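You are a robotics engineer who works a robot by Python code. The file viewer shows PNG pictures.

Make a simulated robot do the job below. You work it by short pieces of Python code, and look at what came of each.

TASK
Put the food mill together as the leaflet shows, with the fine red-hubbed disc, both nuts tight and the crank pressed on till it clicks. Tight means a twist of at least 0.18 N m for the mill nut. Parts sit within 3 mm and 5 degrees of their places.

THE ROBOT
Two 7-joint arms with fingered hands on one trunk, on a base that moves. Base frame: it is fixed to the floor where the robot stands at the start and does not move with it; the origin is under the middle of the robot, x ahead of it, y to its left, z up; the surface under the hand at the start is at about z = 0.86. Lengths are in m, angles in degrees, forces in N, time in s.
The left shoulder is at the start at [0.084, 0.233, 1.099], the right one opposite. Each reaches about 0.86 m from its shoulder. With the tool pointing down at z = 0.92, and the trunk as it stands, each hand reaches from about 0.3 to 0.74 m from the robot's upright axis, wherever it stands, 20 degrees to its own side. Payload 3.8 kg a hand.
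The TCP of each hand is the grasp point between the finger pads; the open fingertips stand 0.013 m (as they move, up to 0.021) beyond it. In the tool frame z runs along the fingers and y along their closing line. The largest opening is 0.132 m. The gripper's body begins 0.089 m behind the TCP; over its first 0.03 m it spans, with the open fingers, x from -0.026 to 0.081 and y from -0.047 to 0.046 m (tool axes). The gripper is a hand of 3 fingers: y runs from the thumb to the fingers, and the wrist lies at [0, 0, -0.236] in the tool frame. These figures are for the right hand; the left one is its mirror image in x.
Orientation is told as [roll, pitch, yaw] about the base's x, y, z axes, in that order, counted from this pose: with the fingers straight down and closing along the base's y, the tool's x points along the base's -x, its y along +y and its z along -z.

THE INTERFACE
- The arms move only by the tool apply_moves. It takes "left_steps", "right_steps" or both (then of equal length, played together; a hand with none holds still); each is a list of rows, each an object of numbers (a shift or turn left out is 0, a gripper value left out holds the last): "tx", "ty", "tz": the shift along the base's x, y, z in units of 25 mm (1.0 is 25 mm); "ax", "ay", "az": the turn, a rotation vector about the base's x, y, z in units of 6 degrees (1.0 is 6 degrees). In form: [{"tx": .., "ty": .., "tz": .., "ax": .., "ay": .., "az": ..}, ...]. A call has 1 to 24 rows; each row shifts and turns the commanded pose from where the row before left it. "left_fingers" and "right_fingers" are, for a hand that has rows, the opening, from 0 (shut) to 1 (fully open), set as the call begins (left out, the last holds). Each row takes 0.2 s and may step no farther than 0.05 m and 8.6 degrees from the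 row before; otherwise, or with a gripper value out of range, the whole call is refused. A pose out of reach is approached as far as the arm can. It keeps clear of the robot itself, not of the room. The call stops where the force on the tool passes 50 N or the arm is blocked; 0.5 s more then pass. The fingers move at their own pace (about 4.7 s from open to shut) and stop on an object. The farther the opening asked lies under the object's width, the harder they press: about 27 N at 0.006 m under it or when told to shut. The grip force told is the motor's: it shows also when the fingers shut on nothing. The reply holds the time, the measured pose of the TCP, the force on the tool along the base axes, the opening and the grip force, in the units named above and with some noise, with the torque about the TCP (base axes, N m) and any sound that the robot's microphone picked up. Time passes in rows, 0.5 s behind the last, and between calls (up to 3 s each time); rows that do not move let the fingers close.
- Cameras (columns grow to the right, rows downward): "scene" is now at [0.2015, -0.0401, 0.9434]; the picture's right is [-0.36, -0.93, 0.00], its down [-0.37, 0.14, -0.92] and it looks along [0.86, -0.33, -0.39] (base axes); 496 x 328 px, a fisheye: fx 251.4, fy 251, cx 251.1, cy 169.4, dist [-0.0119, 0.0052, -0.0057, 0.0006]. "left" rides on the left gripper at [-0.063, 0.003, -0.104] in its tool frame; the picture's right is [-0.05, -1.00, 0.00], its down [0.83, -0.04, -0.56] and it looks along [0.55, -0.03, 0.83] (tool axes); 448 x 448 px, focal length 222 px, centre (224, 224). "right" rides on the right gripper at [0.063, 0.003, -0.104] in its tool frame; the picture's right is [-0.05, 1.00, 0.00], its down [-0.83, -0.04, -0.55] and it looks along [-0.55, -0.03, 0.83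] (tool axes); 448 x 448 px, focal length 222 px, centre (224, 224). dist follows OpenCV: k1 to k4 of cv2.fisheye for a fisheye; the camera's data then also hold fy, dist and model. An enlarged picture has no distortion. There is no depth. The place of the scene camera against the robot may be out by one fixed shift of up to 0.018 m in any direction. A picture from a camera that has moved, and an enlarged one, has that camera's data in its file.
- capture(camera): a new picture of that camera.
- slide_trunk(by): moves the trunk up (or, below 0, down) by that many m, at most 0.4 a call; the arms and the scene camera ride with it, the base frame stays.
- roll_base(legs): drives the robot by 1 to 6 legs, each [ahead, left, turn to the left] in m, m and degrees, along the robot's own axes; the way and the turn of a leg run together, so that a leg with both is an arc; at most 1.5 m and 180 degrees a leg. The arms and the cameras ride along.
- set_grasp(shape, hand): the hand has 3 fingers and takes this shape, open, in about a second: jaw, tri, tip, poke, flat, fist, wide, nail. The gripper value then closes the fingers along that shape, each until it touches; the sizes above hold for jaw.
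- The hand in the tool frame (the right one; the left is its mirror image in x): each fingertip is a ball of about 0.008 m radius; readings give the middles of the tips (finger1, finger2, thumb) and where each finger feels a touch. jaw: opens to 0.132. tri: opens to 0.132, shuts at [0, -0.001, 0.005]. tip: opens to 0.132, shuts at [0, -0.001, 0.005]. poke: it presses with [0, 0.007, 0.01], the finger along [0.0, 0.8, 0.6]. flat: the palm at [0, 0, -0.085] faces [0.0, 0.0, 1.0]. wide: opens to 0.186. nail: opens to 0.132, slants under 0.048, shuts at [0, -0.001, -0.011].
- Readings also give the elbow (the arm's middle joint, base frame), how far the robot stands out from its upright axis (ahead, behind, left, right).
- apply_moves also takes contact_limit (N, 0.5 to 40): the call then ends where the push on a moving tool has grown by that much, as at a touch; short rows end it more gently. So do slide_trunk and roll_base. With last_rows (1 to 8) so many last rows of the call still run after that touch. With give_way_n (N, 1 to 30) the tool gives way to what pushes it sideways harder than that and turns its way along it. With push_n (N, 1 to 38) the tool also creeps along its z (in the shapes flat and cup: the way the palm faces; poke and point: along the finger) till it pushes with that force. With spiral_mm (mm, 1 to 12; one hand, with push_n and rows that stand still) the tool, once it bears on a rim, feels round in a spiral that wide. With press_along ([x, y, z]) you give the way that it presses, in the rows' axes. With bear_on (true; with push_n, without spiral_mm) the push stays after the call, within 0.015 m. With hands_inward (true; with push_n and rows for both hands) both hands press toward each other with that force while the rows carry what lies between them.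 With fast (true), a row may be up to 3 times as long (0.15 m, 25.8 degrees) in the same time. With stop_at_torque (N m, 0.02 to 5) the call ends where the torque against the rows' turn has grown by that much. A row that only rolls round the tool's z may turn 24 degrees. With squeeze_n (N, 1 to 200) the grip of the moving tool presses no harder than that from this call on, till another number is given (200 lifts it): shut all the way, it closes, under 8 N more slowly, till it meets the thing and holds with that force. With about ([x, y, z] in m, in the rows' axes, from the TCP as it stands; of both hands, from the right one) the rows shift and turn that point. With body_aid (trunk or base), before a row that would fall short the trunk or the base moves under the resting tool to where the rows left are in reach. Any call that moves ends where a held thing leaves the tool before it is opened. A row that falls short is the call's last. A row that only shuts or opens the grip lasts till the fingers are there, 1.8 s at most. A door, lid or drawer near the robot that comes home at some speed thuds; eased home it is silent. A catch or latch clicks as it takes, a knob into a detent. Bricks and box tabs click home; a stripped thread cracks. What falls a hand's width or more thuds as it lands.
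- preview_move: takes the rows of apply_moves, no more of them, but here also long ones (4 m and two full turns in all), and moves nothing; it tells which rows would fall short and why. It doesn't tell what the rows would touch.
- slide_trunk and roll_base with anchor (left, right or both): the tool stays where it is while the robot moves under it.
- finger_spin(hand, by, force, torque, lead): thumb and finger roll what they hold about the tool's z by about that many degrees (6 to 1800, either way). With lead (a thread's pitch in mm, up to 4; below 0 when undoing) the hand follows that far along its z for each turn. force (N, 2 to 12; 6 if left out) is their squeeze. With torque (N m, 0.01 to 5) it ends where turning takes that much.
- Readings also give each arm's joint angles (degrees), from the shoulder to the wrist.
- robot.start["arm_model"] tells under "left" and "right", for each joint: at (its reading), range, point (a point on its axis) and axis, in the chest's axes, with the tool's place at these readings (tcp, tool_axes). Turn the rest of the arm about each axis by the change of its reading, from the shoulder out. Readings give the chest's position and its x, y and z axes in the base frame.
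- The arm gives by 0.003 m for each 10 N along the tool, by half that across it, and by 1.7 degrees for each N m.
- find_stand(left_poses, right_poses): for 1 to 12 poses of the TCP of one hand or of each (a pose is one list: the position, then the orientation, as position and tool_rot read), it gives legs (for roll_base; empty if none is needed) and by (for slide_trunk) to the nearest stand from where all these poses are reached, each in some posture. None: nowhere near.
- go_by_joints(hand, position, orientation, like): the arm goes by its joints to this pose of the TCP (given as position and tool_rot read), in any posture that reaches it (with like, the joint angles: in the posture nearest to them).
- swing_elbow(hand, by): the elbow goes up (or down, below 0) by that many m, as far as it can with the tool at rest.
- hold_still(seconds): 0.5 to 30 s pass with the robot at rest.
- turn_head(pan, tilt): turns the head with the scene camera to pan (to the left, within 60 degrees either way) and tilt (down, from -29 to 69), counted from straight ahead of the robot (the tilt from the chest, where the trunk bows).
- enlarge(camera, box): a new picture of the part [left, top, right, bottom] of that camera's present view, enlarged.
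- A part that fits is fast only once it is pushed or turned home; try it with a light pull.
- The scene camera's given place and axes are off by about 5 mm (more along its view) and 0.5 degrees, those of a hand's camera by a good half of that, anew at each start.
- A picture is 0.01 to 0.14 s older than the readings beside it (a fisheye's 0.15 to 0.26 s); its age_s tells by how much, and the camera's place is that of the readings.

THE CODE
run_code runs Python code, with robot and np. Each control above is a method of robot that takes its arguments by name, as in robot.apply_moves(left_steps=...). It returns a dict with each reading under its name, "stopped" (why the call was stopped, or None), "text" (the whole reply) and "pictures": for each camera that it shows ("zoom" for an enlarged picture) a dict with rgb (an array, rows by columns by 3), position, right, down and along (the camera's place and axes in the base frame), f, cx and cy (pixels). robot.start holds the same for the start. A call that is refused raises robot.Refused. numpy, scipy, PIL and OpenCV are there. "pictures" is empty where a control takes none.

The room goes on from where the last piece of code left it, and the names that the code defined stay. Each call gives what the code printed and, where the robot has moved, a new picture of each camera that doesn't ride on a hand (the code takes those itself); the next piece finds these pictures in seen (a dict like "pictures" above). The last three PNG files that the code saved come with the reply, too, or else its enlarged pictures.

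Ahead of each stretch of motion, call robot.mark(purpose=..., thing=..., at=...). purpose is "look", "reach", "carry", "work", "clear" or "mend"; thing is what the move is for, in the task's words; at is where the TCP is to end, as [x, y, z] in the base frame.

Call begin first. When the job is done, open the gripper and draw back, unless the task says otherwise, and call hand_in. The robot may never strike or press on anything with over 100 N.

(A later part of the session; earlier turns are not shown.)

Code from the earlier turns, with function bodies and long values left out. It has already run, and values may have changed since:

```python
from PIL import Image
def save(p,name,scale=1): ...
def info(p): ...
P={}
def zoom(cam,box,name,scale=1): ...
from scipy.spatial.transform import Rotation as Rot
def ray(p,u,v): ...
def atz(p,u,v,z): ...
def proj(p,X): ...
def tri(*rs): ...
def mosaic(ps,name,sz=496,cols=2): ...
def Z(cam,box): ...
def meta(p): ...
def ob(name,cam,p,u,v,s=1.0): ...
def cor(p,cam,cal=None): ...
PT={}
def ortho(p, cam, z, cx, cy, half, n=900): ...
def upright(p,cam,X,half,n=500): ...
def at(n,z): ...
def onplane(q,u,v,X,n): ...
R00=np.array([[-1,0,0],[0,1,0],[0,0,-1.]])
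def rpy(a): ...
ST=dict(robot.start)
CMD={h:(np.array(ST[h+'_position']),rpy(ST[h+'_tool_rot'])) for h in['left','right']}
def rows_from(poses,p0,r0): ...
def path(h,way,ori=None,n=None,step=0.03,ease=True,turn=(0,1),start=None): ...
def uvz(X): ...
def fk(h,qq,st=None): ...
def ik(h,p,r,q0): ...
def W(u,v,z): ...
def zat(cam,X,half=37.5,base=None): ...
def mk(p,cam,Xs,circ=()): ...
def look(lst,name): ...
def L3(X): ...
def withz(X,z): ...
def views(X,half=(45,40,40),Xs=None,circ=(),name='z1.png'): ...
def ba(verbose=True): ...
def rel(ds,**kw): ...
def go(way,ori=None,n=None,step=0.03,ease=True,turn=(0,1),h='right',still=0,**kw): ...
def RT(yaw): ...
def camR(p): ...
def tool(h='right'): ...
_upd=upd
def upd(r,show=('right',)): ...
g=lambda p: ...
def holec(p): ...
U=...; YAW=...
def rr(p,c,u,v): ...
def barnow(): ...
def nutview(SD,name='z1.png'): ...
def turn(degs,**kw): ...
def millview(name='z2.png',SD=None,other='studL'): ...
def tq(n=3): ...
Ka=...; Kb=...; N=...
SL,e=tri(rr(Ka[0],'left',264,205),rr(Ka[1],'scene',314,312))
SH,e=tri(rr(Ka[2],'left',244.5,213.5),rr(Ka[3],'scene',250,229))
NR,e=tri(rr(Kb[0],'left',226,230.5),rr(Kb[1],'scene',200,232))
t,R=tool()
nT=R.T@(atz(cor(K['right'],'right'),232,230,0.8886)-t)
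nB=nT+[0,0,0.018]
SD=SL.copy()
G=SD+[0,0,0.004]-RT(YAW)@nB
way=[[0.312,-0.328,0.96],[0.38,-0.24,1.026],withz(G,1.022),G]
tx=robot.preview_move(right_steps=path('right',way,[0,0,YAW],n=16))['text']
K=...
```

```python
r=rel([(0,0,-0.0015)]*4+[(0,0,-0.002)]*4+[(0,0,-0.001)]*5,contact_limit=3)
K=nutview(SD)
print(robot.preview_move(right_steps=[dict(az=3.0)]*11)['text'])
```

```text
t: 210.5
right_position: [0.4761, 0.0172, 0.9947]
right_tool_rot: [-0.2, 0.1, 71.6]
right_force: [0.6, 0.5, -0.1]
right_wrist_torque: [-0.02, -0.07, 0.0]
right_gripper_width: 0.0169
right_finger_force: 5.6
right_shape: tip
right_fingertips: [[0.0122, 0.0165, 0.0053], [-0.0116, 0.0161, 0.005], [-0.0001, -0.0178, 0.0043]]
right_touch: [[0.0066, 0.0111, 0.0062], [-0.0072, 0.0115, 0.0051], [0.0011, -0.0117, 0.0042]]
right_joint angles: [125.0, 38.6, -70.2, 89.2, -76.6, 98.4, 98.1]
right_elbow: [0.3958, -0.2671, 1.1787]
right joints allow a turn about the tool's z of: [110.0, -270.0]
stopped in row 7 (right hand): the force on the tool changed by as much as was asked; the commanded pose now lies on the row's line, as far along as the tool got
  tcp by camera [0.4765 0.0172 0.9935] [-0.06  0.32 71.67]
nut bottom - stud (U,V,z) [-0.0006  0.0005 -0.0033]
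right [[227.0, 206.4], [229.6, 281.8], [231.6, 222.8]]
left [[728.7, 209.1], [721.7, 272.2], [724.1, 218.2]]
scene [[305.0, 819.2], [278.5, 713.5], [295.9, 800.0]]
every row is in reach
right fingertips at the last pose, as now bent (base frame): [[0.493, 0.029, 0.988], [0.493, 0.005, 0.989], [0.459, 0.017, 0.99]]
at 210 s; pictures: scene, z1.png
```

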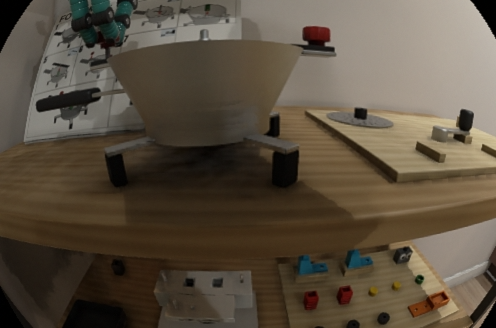

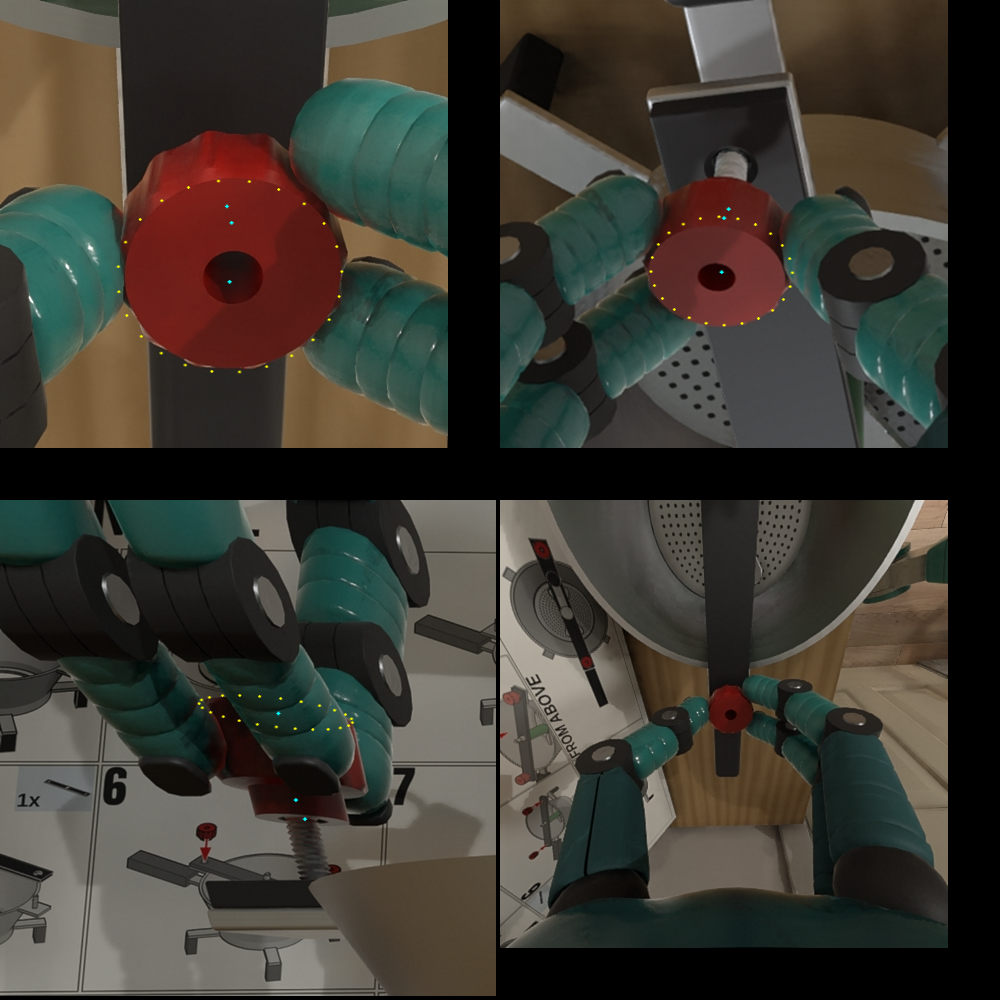

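```python
r=rel([(U[0]*0.0003,U[1]*0.0003,-0.001)]+[(0,0,-0.001)]*9,contact_limit=3.5)
K=nutview(SD)
p0=zat('scene',withz(SD,0.972),22); Image.fromarray(upright(p0,'scene',withz(SD,0.972),0.025)).save('z2.png')
```

```text
t: 213.3
right_position: [0.4772, 0.0178, 0.9857]
right_tool_rot: [-0.2, 0.1, 71.6]
right_force: [0.1, 0.2, 0.7]
right_wrist_torque: [0.02, 0.03, -0.02]
right_gripper_width: 0.017
right_finger_force: 5.0
right_shape: tip
right_fingertips: [[0.0117, 0.0163, 0.0049], [-0.0116, 0.0161, 0.005], [-0.0001, -0.0178, 0.0043]]
right_touch: [[0.0082, 0.0114, 0.0055], [-0.0081, 0.0124, 0.005], [0.0013, -0.0118, 0.0034]]
right_joint angles: [124.3, 38.5, -70.6, 89.6, -77.3, 97.7, 98.2]
right_elbow: [0.3985, -0.2649, 1.1739]
right joints allow a turn about the tool's z of: [110.0, -270.0]
stopped in row 10 (right hand): the force on the tool changed by as much as was asked; the commanded pose now lies on the row's line, as far along as the tool got
  tcp by camera [0.477  0.018  0.9864] [-0.07  0.31 71.67]
nut bottom - stud (U,V,z) [ 0.0003  0.0008 -0.0104]
right [[227.0, 206.5], [229.7, 281.9], [234.6, 244.5]]
left [[732.1, 211.2], [725.4, 271.8], [725.0, 247.7]]
scene [[302.3, 822.0], [275.7, 716.5], [287.0, 761.4]]
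at 213 s; pictures: scene, z1.png, z2.png
```

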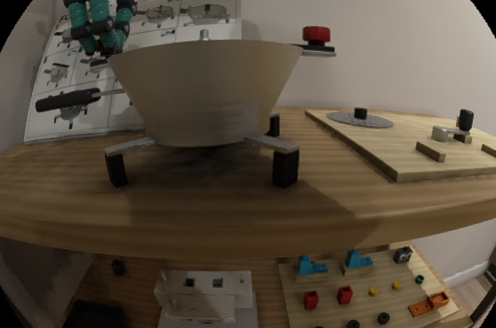

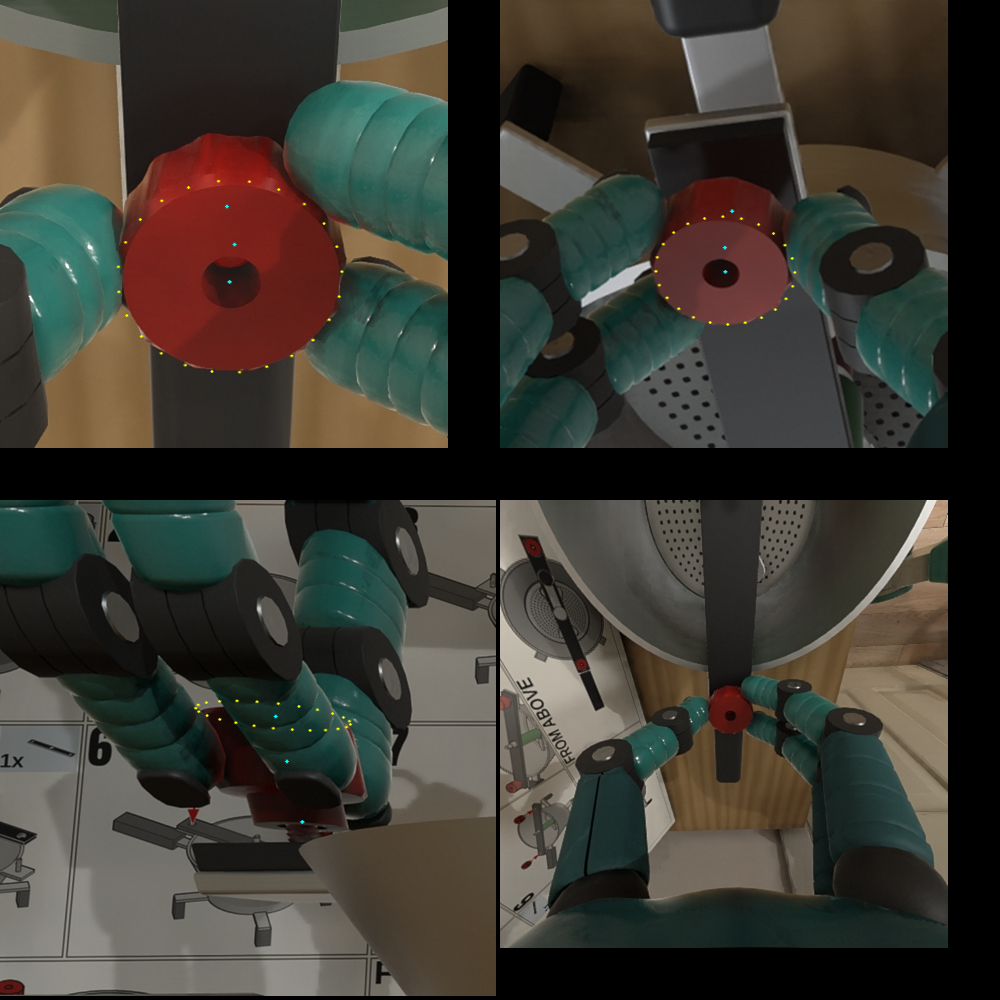

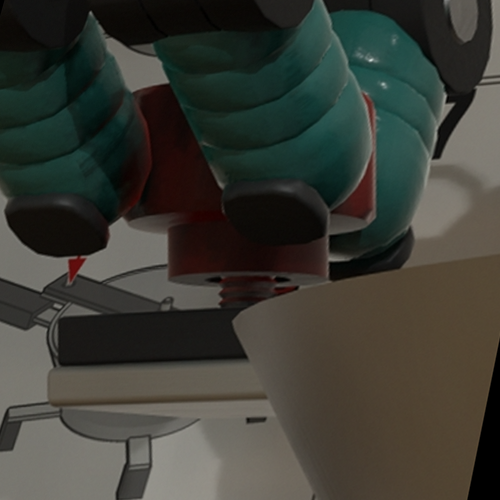

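```python
t,R=tool()
robot.mark(purpose='work',thing='second mill nut',at=L3(t-[0,0,0.003]))
r=upd(robot.finger_spin(hand='right',by=1440,force=6,torque=0.1,lead=0.7))
K=nutview(SD)
p1=zat('scene',withz(SD,0.972),22)
Kb=[zat('left',NR),zat('scene',NR)]
mosaic([upright(p,'scene',withz(SD,0.972),0.025) for p in (p0,p1)]+[mk(Kb[0],'left',[NR,SH]),mk(Kb[1],'scene',[NR])],'z2.png')
```

```text
t: 271.4
right_position: [0.4772, 0.0173, 0.9817]
right_tool_rot: [0.1, -0.1, 16.8]
right_force: [0.1, 0.1, -0.9]
right_mean force: [-0.47, -0.21, -0.22]
right_wrist_torque: [0.0, 0.02, 0.03]
right_gripper_width: 0.0251
right_finger_force: 0.1
right_shape: tip
right_fingertips: [[0.0123, 0.0206, 0.0051], [-0.012, 0.0206, 0.0045], [-0.0003, -0.0228, 0.0054]]
right_joint angles: [120.9, 37.5, -66.2, 89.8, -80.4, 100.4, 153.6]
right_elbow: [0.3988, -0.2629, 1.1595]
fingers rolled: 1134.0
strokes: 8
  tcp by camera [0.477  0.0184 0.9823] [ 0.23 -0.05 16.93]
nut bottom - stud (U,V,z) [ 0.0009  0.001  -0.0144]
right [[226.9, 206.4], [229.6, 281.8], [227.4, 255.1]]
left [[726.1, 210.9], [720.0, 270.8], [717.0, 262.8]]
scene [[299.8, 819.4], [274.2, 714.0], [280.9, 734.8]]
at 271 s; pictures: scene, z1.png, z2.png
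```

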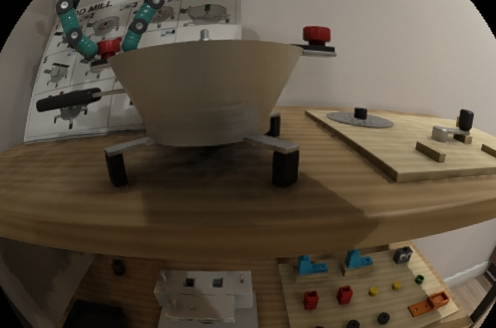

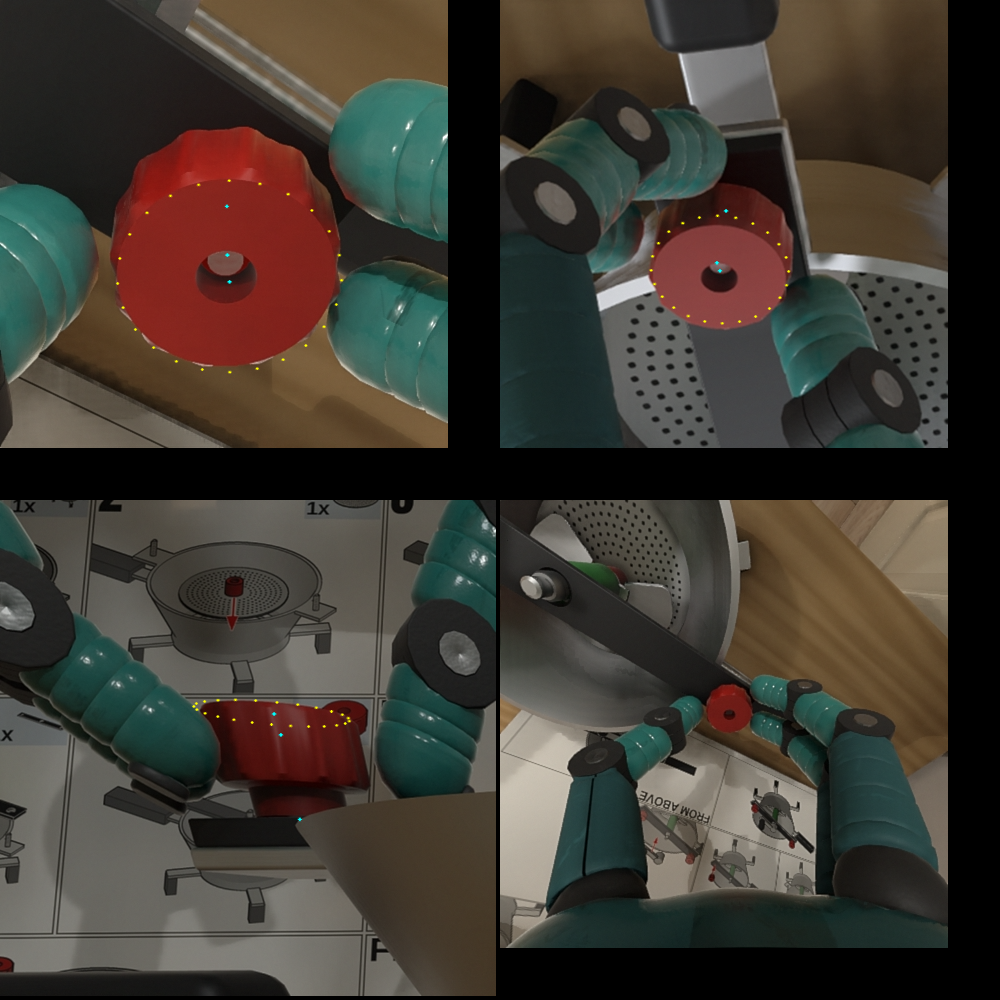

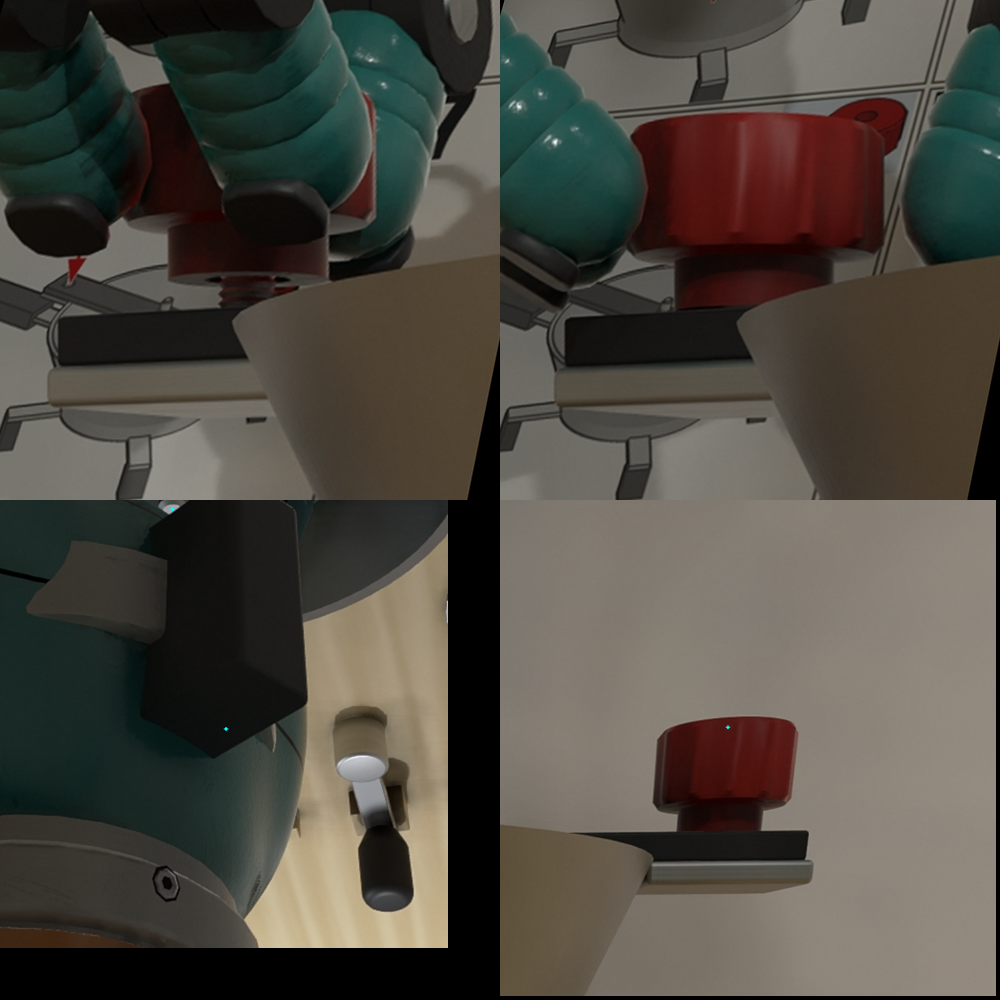

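```python
print('stopped:',r['stopped'])
if r['stopped'] is None:
    r=upd(robot.finger_spin(hand='right',by=345,force=6,torque=0.1,lead=0.2)); print(r['stopped'])
    K=nutview(SD)
    p2=zat('scene',withz(SD,0.972),22)
    Kb=[zat('left',SH),zat('scene',NR)]
    mosaic([upright(p,'scene',withz(SD,0.972),0.025) for p in (p1,p2)]+[mk(Kb[0],'left',[NR,SH]),mk(Kb[1],'scene',[NR])],'z2.png')
```

```text
stopped: None
t: 293.4
right_position: [0.4789, 0.0166, 0.9823]
right_tool_rot: [0.2, -0.1, 32.2]
right_force: [0.2, 0.3, -0.2]
right_mean force: [0.33, -0.03, -0.97]
right_wrist_torque: [0.0, -0.05, 0.01]
right_gripper_width: 0.0255
right_finger_force: 0.1
right_shape: tip
right_fingertips: [[0.012, 0.02, 0.0055], [-0.0122, 0.0207, 0.0059], [0.0, -0.0223, 0.0043]]
right_joint angles: [120.0, 37.1, -65.0, 89.5, -81.2, 101.4, 138.2]
right_elbow: [0.4031, -0.2659, 1.1543]
fingers rolled: 345.0
strokes: 3
  tcp by camera [0.4785 0.0178 0.9818] [ 0.28  0.05 32.11]
None
nut bottom - stud (U,V,z) [ 0.0008  0.0025 -0.0149]
right [[226.9, 206.5], [229.6, 281.9], [241.6, 250.0]]
left [[726.6, 209.0], [721.1, 268.5], [709.5, 263.1]]
scene [[297.4, 815.5], [271.8, 709.9], [272.2, 726.1]]
at 293 s; pictures: scene, z1.png, z2.png
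```

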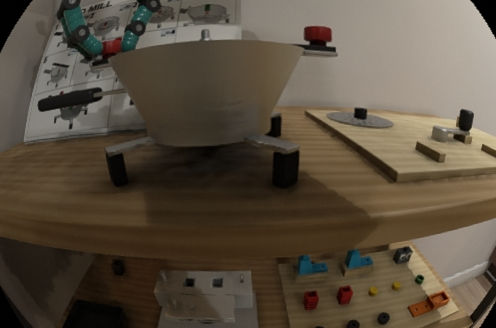

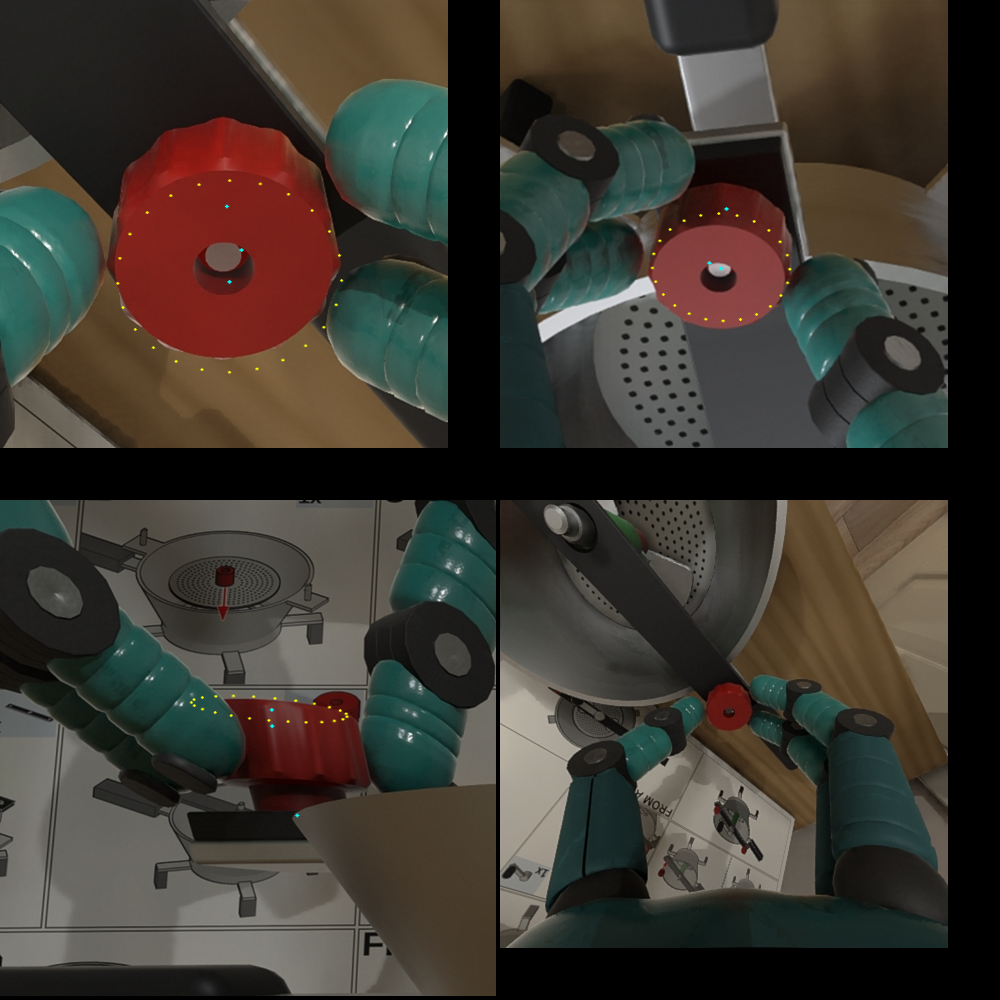

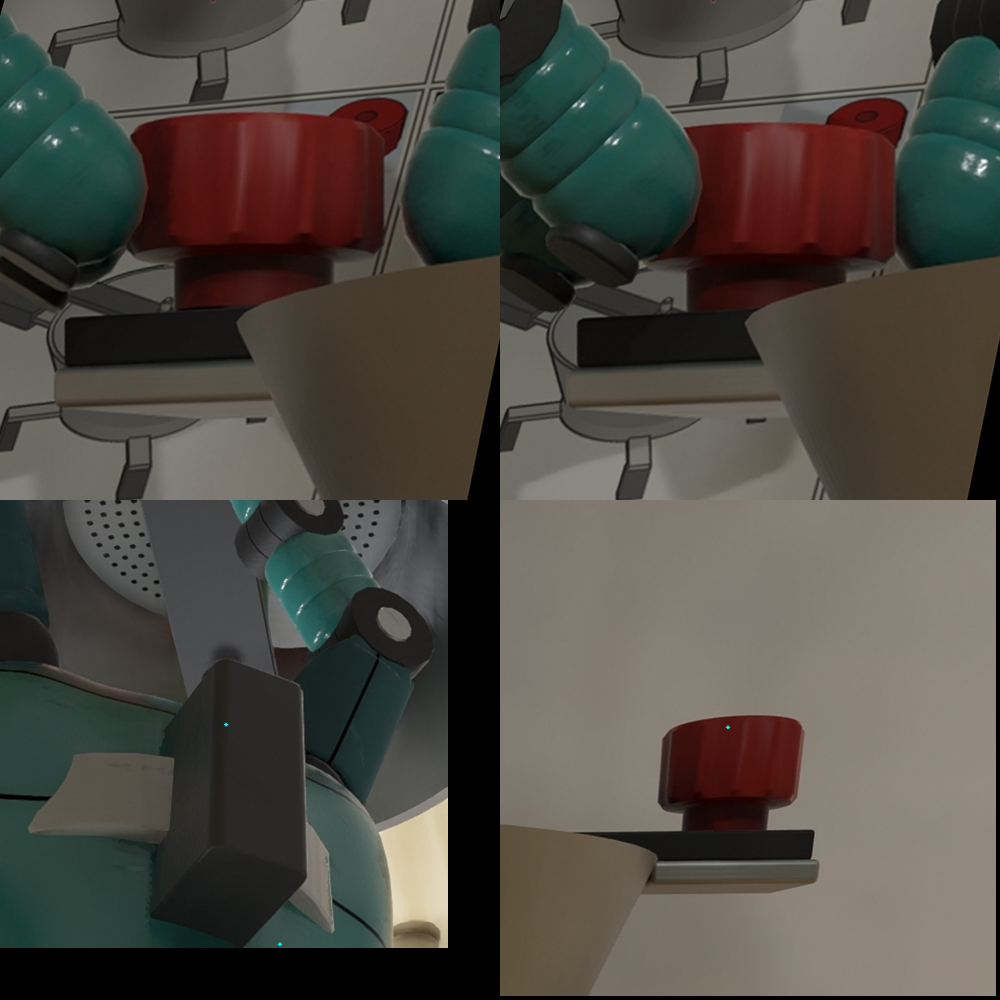

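```python
NL,e=tri(rr(K['right'],'right',223,270),rr(K['left'],'left',218,277)); print('nutL',NL,e); NL[2]=0.9835
NR=NR-U*0.001
ML=R00.T@camR(P['left']); MTL=np.array([-0.063,0.0032,-0.1037])
def ltool():
    p=robot.capture(camera='left')['pictures']['left']; R=Rot.from_matrix(camR(p)@ML.T).as_matrix(); t=np.array(p['position'])-R@MTL
    CMD['left']=(t,Rot.from_matrix(R@R00.T)); return t,R
def upd(r,show=('right',)):
    _upd(r,show); tool(); ltool()
    for h in show: print('  ',h,'tcp by camera',CMD[h][0],CMD[h][1].as_euler('xyz',degrees=True).round(2))
    if 'left' in show: print('   left elbow UVz',uvz(ST['left_elbow']))
    return r
t,R=tool(); tl,Rl_=ltool(); print(tl,ST['left_position'],uvz(ST['left_elbow']))
x=np.array(ST['left_joint angles']); ok=True
for s in np.linspace(0.2,1,5):
    x,e=ik('left',tl*(1-s)+NL*s,rpy([0,0,57.5+s*82.5]),x); el=uvz(fk('left',x)[2][3]); print(el,round(e,2)); ok&=el[0]<0.37
rs=path('right',[withz(t,1.025),withz(NR,1.025),withz(NR,1.004)],[0,0,100],n=12,turn=(0.15,0.9))+[{}]*5
ls=path('left',[withz(NL,1.04),withz(NL,1.004)],[0,0,140],n=16,turn=(0.15,0.9))+[{}]
tx=robot.preview_move(left_steps=ls,right_steps=rs)['text']; print(tx)
if ok and tx.startswith('every'):
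    robot.mark(purpose='reach',thing='both mill nuts',at=L3(NR))
    upd(robot.apply_moves(left_steps=ls,right_steps=rs,left_fingers=0.27,right_fingers=0.27),('left','right'))
    PT['NL']=NL;PT['NR']=NR
    Ka=look([('left','NL'),('right','NR'),('scene','NL'),('scene','NR')],'z1.png')
```

```text
nutL [0.4774 0.0168 0.9838] [0.0002 0.0002]
[0.5591 0.1198 1.1117] [0.5592, 0.1189, 1.1105] [ 0.3516 -0.1981  1.2607]
[ 0.3564 -0.201   1.259 ] 0.01
[ 0.3552 -0.1997  1.2585] 0.01
[ 0.3499 -0.1963  1.2589] 0.01
[ 0.3409 -0.1909  1.2599] 0.01
[ 0.328  -0.1839  1.2612] 0.01
every row is in reach
left fingertips at the last pose, as now bent (base frame): [[0.421, -0.033, 0.998], [0.439, -0.048, 0.998], [0.525, 0.074, 0.999]]
right fingertips at the last pose, as now bent (base frame): [[0.385, -0.19, 0.998], [0.38, -0.167, 0.997], [0.424, -0.171, 1.0]]
Traceback (most recent call last):
  File "code63", line 22, in <module>
    upd(robot.apply_moves(left_steps=ls,right_steps=rs,left_fingers=0.27,right_fingers=0.27),('left','right'))
        ~~~~~~~~~~~~~~~~~^^^^^^^^^^^^^^^^^^^^^^^^^^^^^^^^^^^^^^^^^^^^^^^^^^^^^^^^^^^^^^^^^^^
Refused: row 5 steps farther than a row can; nothing moved
at 293 s; pictures: scene
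```

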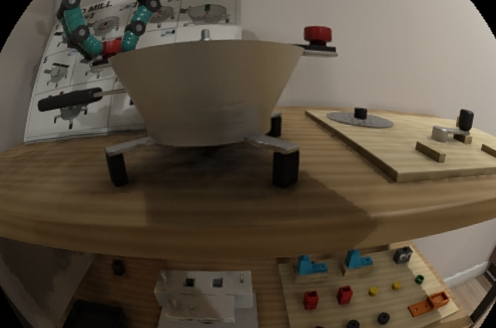

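```python
rs=path('right',[withz(t,1.025),withz(NR,1.025),withz(NR,1.004)],[0,0,100],n=15,turn=(0.12,0.92))+[{}]*4
ls=path('left',[withz(NL,1.04),withz(NL,1.004)],[0,0,140],n=18,turn=(0.12,0.92))+[{}]
tx=robot.preview_move(left_steps=ls,right_steps=rs)['text']; print(tx)
if ok and tx.startswith('every'):
    robot.mark(purpose='reach',thing='both mill nuts',at=L3(NR))
    upd(robot.apply_moves(left_steps=ls,right_steps=rs,left_fingers=0.27,right_fingers=0.27),('left','right'))
    PT['NL']=NL;PT['NR']=NR
    Ka=look([('left','NL'),('right','NR'),('scene','NL'),('scene','NR')],'z1.png')
```

```text
every row is in reach
left fingertips at the last pose, as now bent (base frame): [[0.421, -0.033, 0.998], [0.439, -0.049, 0.998], [0.525, 0.074, 0.999]]
right fingertips at the last pose, as now bent (base frame): [[0.385, -0.19, 0.998], [0.38, -0.166, 0.997], [0.424, -0.171, 1.0]]
t: 297.4
left_position: [0.4777, 0.0162, 1.0027]
left_tool_rot: [-0.1, 0.1, 140.3]
left_force: [-0.1, -0.5, -0.3]
left_wrist_torque: [0.03, 0.0, -0.01]
left_gripper_width: 0.0339
left_finger_force: 0.1
left_shape: jaw
left_fingertips: [[-0.0111, 0.0263, 0.0062], [0.0118, 0.0261, 0.0056], [-0.0002, -0.0263, 0.0044]]
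left_joint angles: [143.3, 46.3, -96.8, 93.1, -59.3, 81.4, 121.2]
left_elbow: [0.3544, 0.2879, 1.2705]
right_position: [0.4018, -0.1746, 1.0028]
right_tool_rot: [-0.5, -0.3, 99.8]
right_force: [0.3, 0.3, -0.6]
right_wrist_torque: [-0.01, 0.02, 0.02]
right_gripper_width: 0.0344
right_finger_force: 0.0
right_shape: tip
right_fingertips: [[0.0123, 0.0252, 0.0044], [-0.0117, 0.0257, 0.0058], [0.0004, -0.0271, 0.004]]
right_joint angles: [114.6, 74.9, -59.7, 122.2, -68.7, 99.7, 67.1]
right_elbow: [0.3092, -0.4555, 1.1756]
left joints allow a turn about the tool's z of: [300.0, -70.0]
right joints allow a turn about the tool's z of: [110.0, -240.0]
   left tcp by camera [0.4779 0.0158 1.004 ] [ -0.15   0.05 140.01]
   right tcp by camera [ 0.4014 -0.1746  1.0026] [-0.32 -0.18 99.78]
   left elbow UVz [ 0.3254 -0.1888  1.2705]
left NL pred in mosaic [226.4 227. ]
right NR pred in mosaic [724.9 228.4]
scene NL pred in mosaic [305.3 802.3]
scene NR pred in mosaic [728.5 728.2]
at 297 s; pictures: scene, z1.png
```

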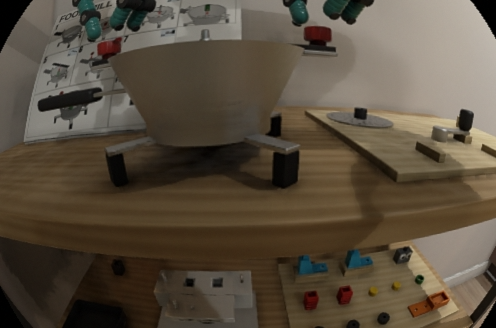

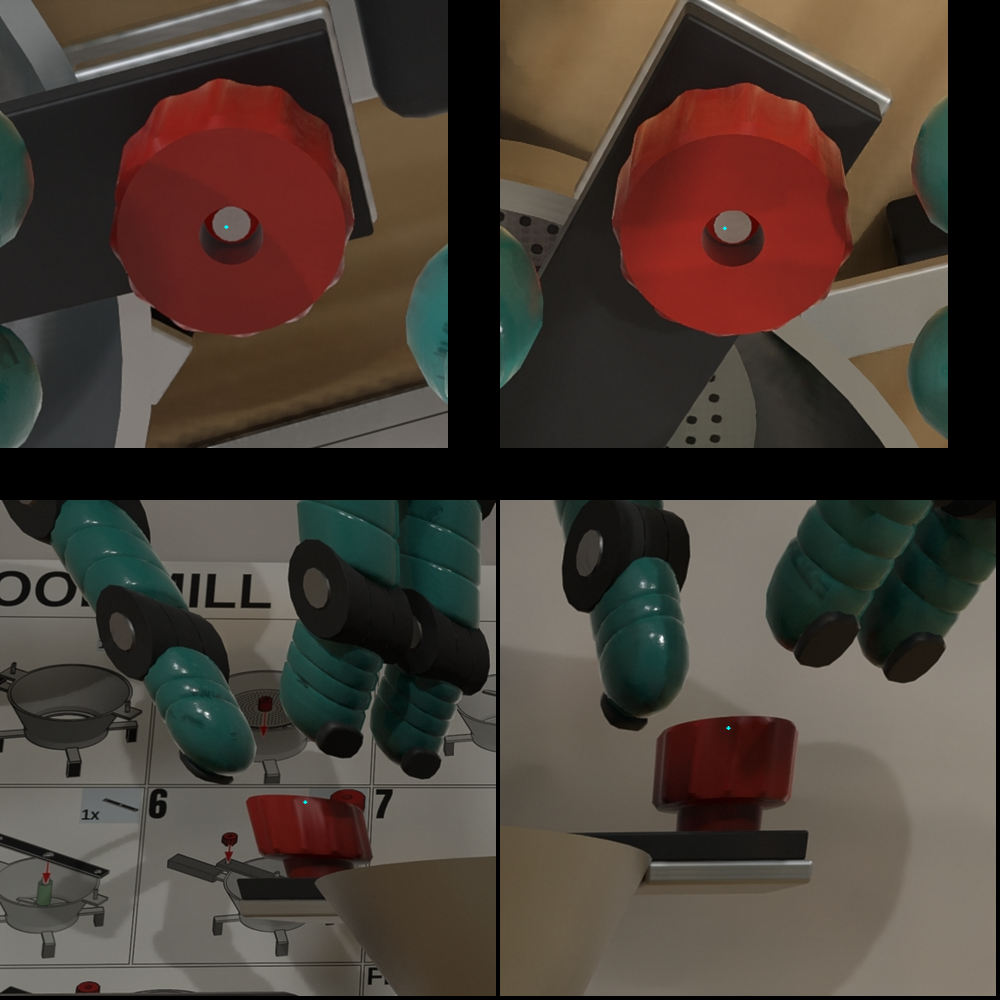

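```python
NLv=atz(cor(Ka[0],'left'),232,238,0.9835); NRv=atz(cor(Ka[1],'right'),233,240,0.9835); print(NLv,NRv)
GL=withz(0.6*NLv+0.4*NL,0.9825); GR=withz(0.6*NRv+0.4*NR,0.9825)
upd(robot.apply_moves(left_steps=path('left',[GL],[0,0,140],n=3),right_steps=path('right',[GR],[0,0,100],n=3),left_fingers=0.22,right_fingers=0.22),('left','right'))
if 'touch' not in ST['text'] and max(np.linalg.norm(CMD['left'][0]-GL),np.linalg.norm(CMD['right'][0]-GR))<0.0025:
    upd(robot.apply_moves(left_steps=[{}]*4,right_steps=[{}]*4,left_fingers=0,right_fingers=0,squeeze_n=12),('left','right'))
BOX=[174,150,284,260]
def both(name='z1.png'):
    ps=[Z('left',[164,150,274,260]),Z('right',BOX),zat('scene',NL),zat('scene',NR)]
    mosaic([ps[0],ps[1],mk(ps[2],'scene',[NL]),mk(ps[3],'scene',[NR])],name); return ps
B0=both()
```

```text
[0.4788 0.0165 0.9835] [ 0.4012 -0.1722  0.9835]
t: 298.5
left_position: [0.4781, 0.0166, 0.9809]
left_tool_rot: [-0.1, 0.1, 140.3]
left_force: [1.1, -0.9, 0.0]
left_wrist_torque: [0.02, -0.01, 0.0]
left_gripper_width: 0.0286
left_finger_force: 0.1
left_shape: jaw
left_fingertips: [[-0.0115, 0.0212, 0.0051], [0.0117, 0.0219, 0.0049], [-0.0002, -0.0232, 0.0041]]
left_joint angles: [141.5, 46.1, -97.6, 94.6, -61.1, 79.1, 122.1]
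left_elbow: [0.3608, 0.2888, 1.2599]
right_position: [0.4026, -0.1738, 0.9822]
right_tool_rot: [-0.1, 0.1, 99.9]
right_force: [-0.4, 0.9, 0.4]
right_wrist_torque: [-0.02, -0.01, 0.0]
right_gripper_width: 0.029
right_finger_force: 0.0
right_shape: tip
right_fingertips: [[0.0115, 0.022, 0.005], [-0.0122, 0.0222, 0.0053], [0.0002, -0.0224, 0.0039]]
right_joint angles: [112.5, 74.3, -60.8, 123.5, -71.1, 98.3, 67.7]
right_elbow: [0.3124, -0.4556, 1.1695]
left joints allow a turn about the tool's z of: [300.0, -80.0]
right joints allow a turn about the tool's z of: [110.0, -240.0]
   left tcp by camera [0.4789 0.0172 0.9821] [ -0.11  -0.15 139.93]
   right tcp by camera [ 0.4025 -0.1749  0.9836] [ 0.09  0.17 99.76]
   left elbow UVz [ 0.3282 -0.183   1.2599]
at 298 s; pictures: scene, z1.png
```

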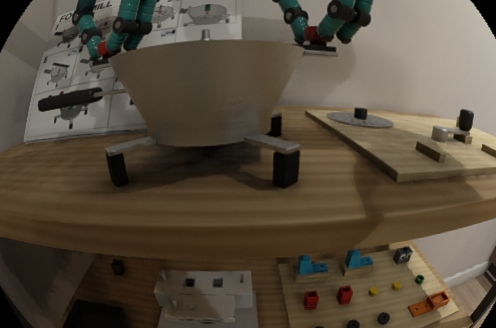

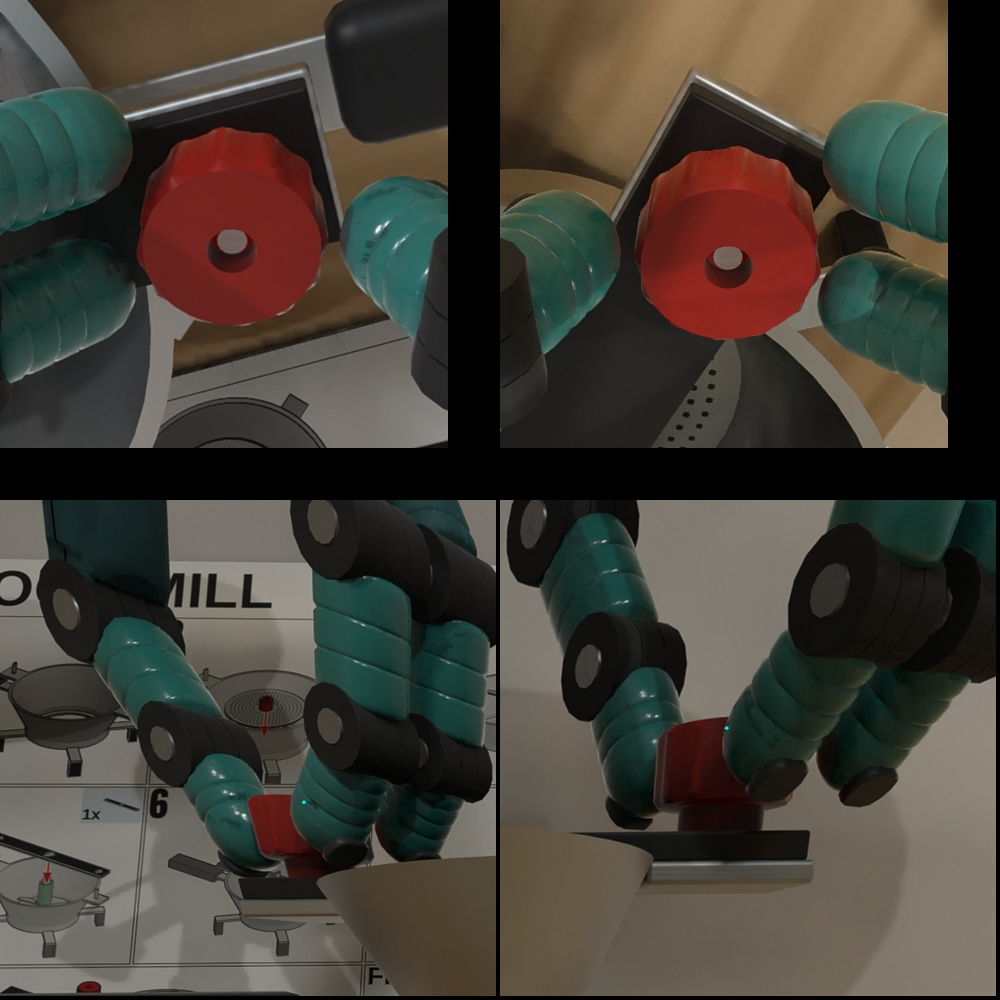

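```python
robot.mark(purpose='work',thing='both mill nuts',at=L3(GR))
upd(robot.apply_moves(left_steps=[{}]*4,right_steps=[dict(tx=-0.0003/.025,ty=0.0008/.025,tz=-0.0005/.025)]+[{}]*3,left_fingers=0,right_fingers=0,squeeze_n=12),('left','right'))
B0=both()
```

```text
t: 300.6
left_position: [0.4784, 0.0171, 0.9808]
left_tool_rot: [-0.1, 0.1, 140.3]
left_force: [0.4, 1.3, -0.5]
left_mean force: [0.15, 1.54, -0.1]
left_wrist_torque: [0.0, -0.03, 0.02]
left_gripper_width: 0.0179
left_finger_force: 10.9
left_shape: jaw
left_fingertips: [[-0.0116, 0.0162, 0.0049], [0.0127, 0.015, 0.0048], [0.0008, -0.019, 0.0037]]
left_touch: [[-0.0085, 0.0115, 0.0051], [0.0081, 0.0109, 0.0054], [0.0015, -0.0115, 0.0041]]
left_joint angles: [141.5, 46.2, -97.6, 94.7, -61.1, 79.1, 122.1]
left_elbow: [0.3608, 0.2888, 1.2599]
right_position: [0.4032, -0.1732, 0.9835]
right_tool_rot: [-0.1, 0.1, 99.9]
right_force: [0.8, -1.5, 0.2]
right_mean force: [0.68, -1.16, 0.03]
right_wrist_torque: [0.01, -0.02, -0.02]
right_gripper_width: 0.0173
right_finger_force: 8.4
right_shape: tip
right_fingertips: [[0.0124, 0.0158, 0.0044], [-0.0126, 0.0165, 0.0049], [0.0004, -0.0173, 0.0041]]
right_touch: [[0.0063, 0.0127, 0.0044], [-0.0085, 0.0121, 0.0048], [-0.0016, -0.0105, 0.0035]]
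right_joint angles: [112.6, 74.1, -60.8, 123.5, -71.1, 98.2, 67.9]
right_elbow: [0.3154, -0.4528, 1.1677]
left joints allow a turn about the tool's z of: [300.0, -80.0]
right joints allow a turn about the tool's z of: [110.0, -240.0]
   left tcp by camera [0.4792 0.0177 0.9821] [ -0.13  -0.14 139.98]
   right tcp by camera [ 0.4015 -0.1712  0.9824] [-0.    0.16 99.78]
   left elbow UVz [ 0.3282 -0.183   1.2599]
at 301 s; pictures: scene, z1.png
```

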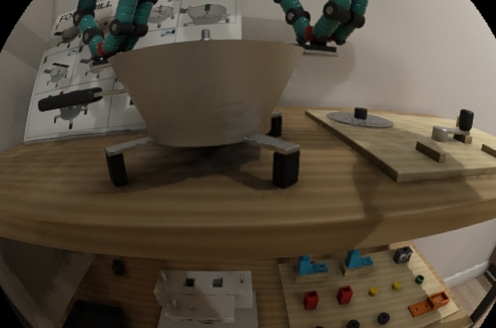

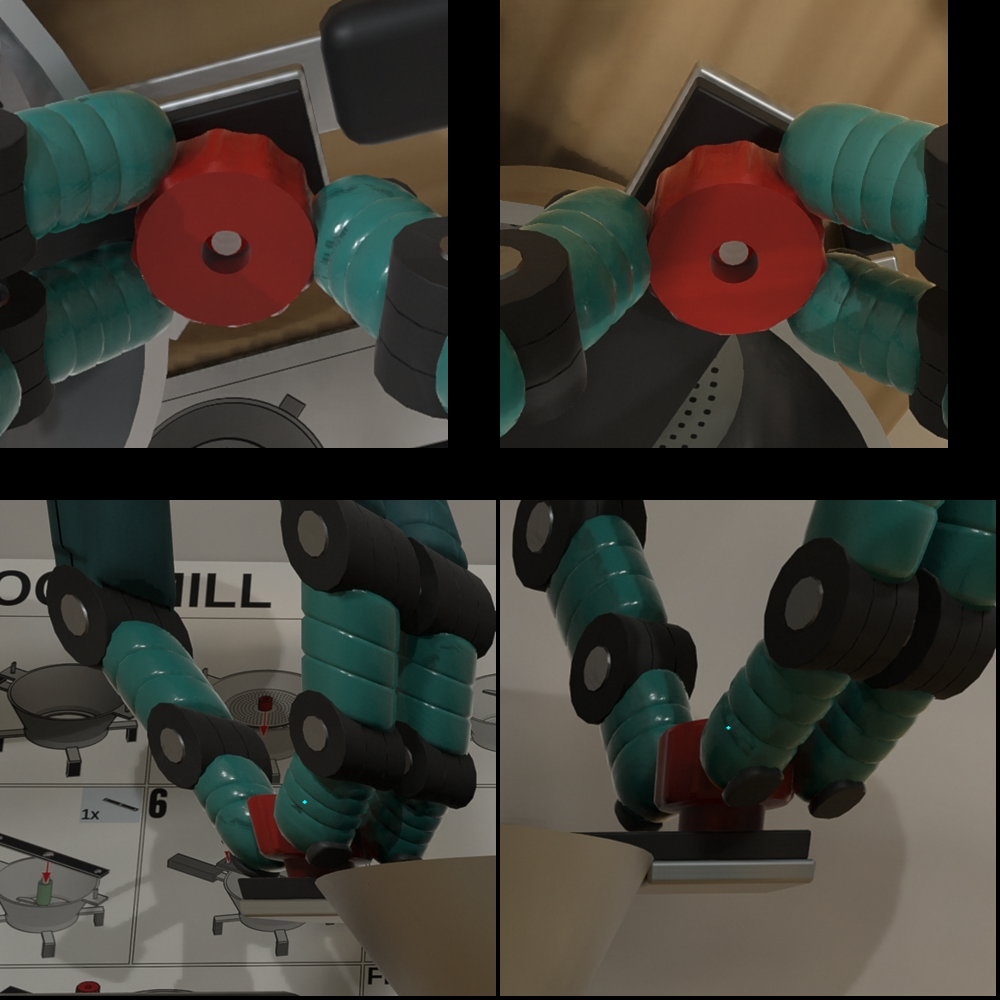

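```python
def turn(degs,h='right',**kw):
    return upd(robot.apply_moves(**{h+'_steps':[dict(az=float(a)/6) for a in degs]},**kw),('left','right'))
r=turn([-5]*16+[0],h='left',stop_at_torque=0.12)
B1=both()
```

```text
t: 304.2
left_position: [0.4787, 0.0156, 0.9809]
left_tool_rot: [0.2, -0.1, 93.1]
left_force: [0.1, 0.4, 0.2]
left_wrist_torque: [0.03, 0.01, 0.07]
left_gripper_width: 0.0156
left_finger_force: 12.3
left_shape: jaw
left_fingertips: [[-0.0118, 0.016, 0.0058], [0.0121, 0.0136, 0.0058], [-0.0002, -0.0172, 0.0034]]
left_touch: [[-0.0084, 0.0117, 0.0069], [0.0072, 0.0112, 0.0043], [-0.0014, -0.0106, 0.004]]
left_joint angles: [137.3, 46.1, -91.5, 94.2, -64.7, 83.2, 76.9]
left_elbow: [0.3665, 0.2907, 1.2388]
right_position: [0.4033, -0.1732, 0.9834]
right_tool_rot: [0.0, 0.1, 100.4]
right_force: [0.5, 0.0, -0.7]
right_wrist_torque: [0.01, 0.02, -0.03]
right_gripper_width: 0.0174
right_finger_force: 8.6
right_shape: tip
right_fingertips: [[0.0124, 0.0158, 0.0044], [-0.0126, 0.0165, 0.0049], [0.0004, -0.0173, 0.0041]]
right_touch: [[0.0075, 0.0118, 0.006], [-0.0083, 0.0124, 0.0049], [-0.002, -0.0107, 0.0036]]
right_joint angles: [112.6, 74.1, -60.7, 123.4, -71.1, 98.3, 67.4]
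right_elbow: [0.3156, -0.4521, 1.1685]
left joints allow a turn about the tool's z of: [250.0, -120.0]
stopped in row 10 (left hand): the torque grew by the amount asked; the commanded pose is now the measured one
   left tcp by camera [0.4792 0.0156 0.9811] [ 0.01 -0.23 93.01]
   right tcp by camera [ 0.4029 -0.1724  0.9819] [ -0.03   0.2  100.22]
   left elbow UVz [ 0.3318 -0.1782  1.2388]
at 304 s; pictures: scene, z1.png
```

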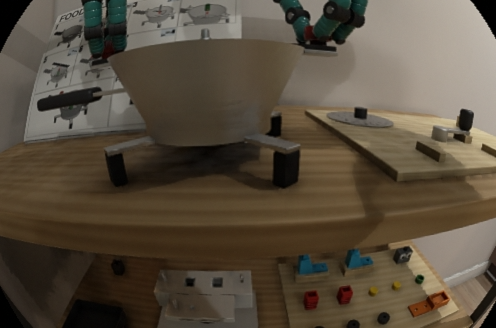

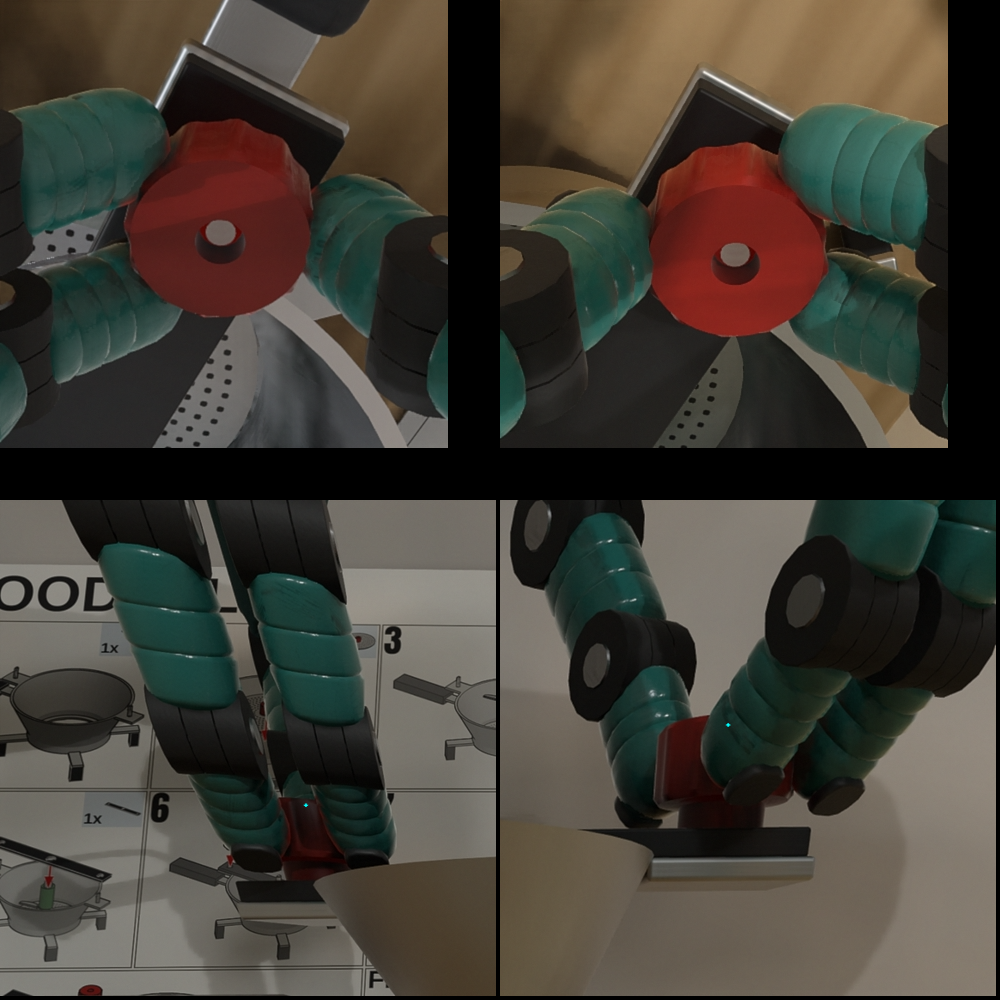

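```python
r=turn([0,0,0]+[-2]*12+[0],h='left',left_fingers=0,squeeze_n=22,stop_at_torque=0.19)
B2=both()
```

```text
t: 310.3
left_position: [0.4774, 0.0153, 0.9811]
left_tool_rot: [0.3, 0.1, 69.2]
left_force: [-1.9, -4.8, -0.6]
left_wrist_torque: [0.0, 0.01, 0.28]
left_gripper_width: 0.0167
left_finger_force: 22.1
left_shape: jaw
left_fingertips: [[-0.0119, 0.0167, 0.0047], [0.0117, 0.0133, 0.0041], [-0.0002, -0.0172, 0.0034]]
left_touch: [[-0.0087, 0.0115, 0.0047], [0.0073, 0.0115, 0.0038], [0.0, -0.0108, 0.0038]]
left_joint angles: [134.7, 46.1, -87.9, 94.2, -66.7, 85.4, 54.0]
left_elbow: [0.3727, 0.2975, 1.2316]
right_position: [0.4032, -0.1728, 0.9833]
right_tool_rot: [0.0, 0.0, 100.3]
right_force: [1.0, 3.2, -0.2]
right_wrist_torque: [-0.02, -0.01, 0.0]
right_gripper_width: 0.0174
right_finger_force: 12.2
right_shape: tip
right_fingertips: [[0.0124, 0.0158, 0.0044], [-0.0126, 0.0165, 0.0049], [0.0004, -0.0173, 0.0041]]
right_touch: [[0.0065, 0.012, 0.0052], [-0.0081, 0.0125, 0.0052], [-0.0012, -0.011, 0.0037]]
right_joint angles: [112.6, 74.1, -60.7, 123.4, -71.1, 98.2, 67.5]
right_elbow: [0.314, -0.4523, 1.1663]
left joints allow a turn about the tool's z of: [230.0, -150.0]
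   left tcp by camera [0.4775 0.0142 0.9827] [ 0.2   0.01 68.94]
   right tcp by camera [ 0.4028 -0.1719  0.9818] [ -0.07   0.14 100.2 ]
   left elbow UVz [ 0.3402 -0.1744  1.2316]
at 310 s; pictures: scene, z1.png
```

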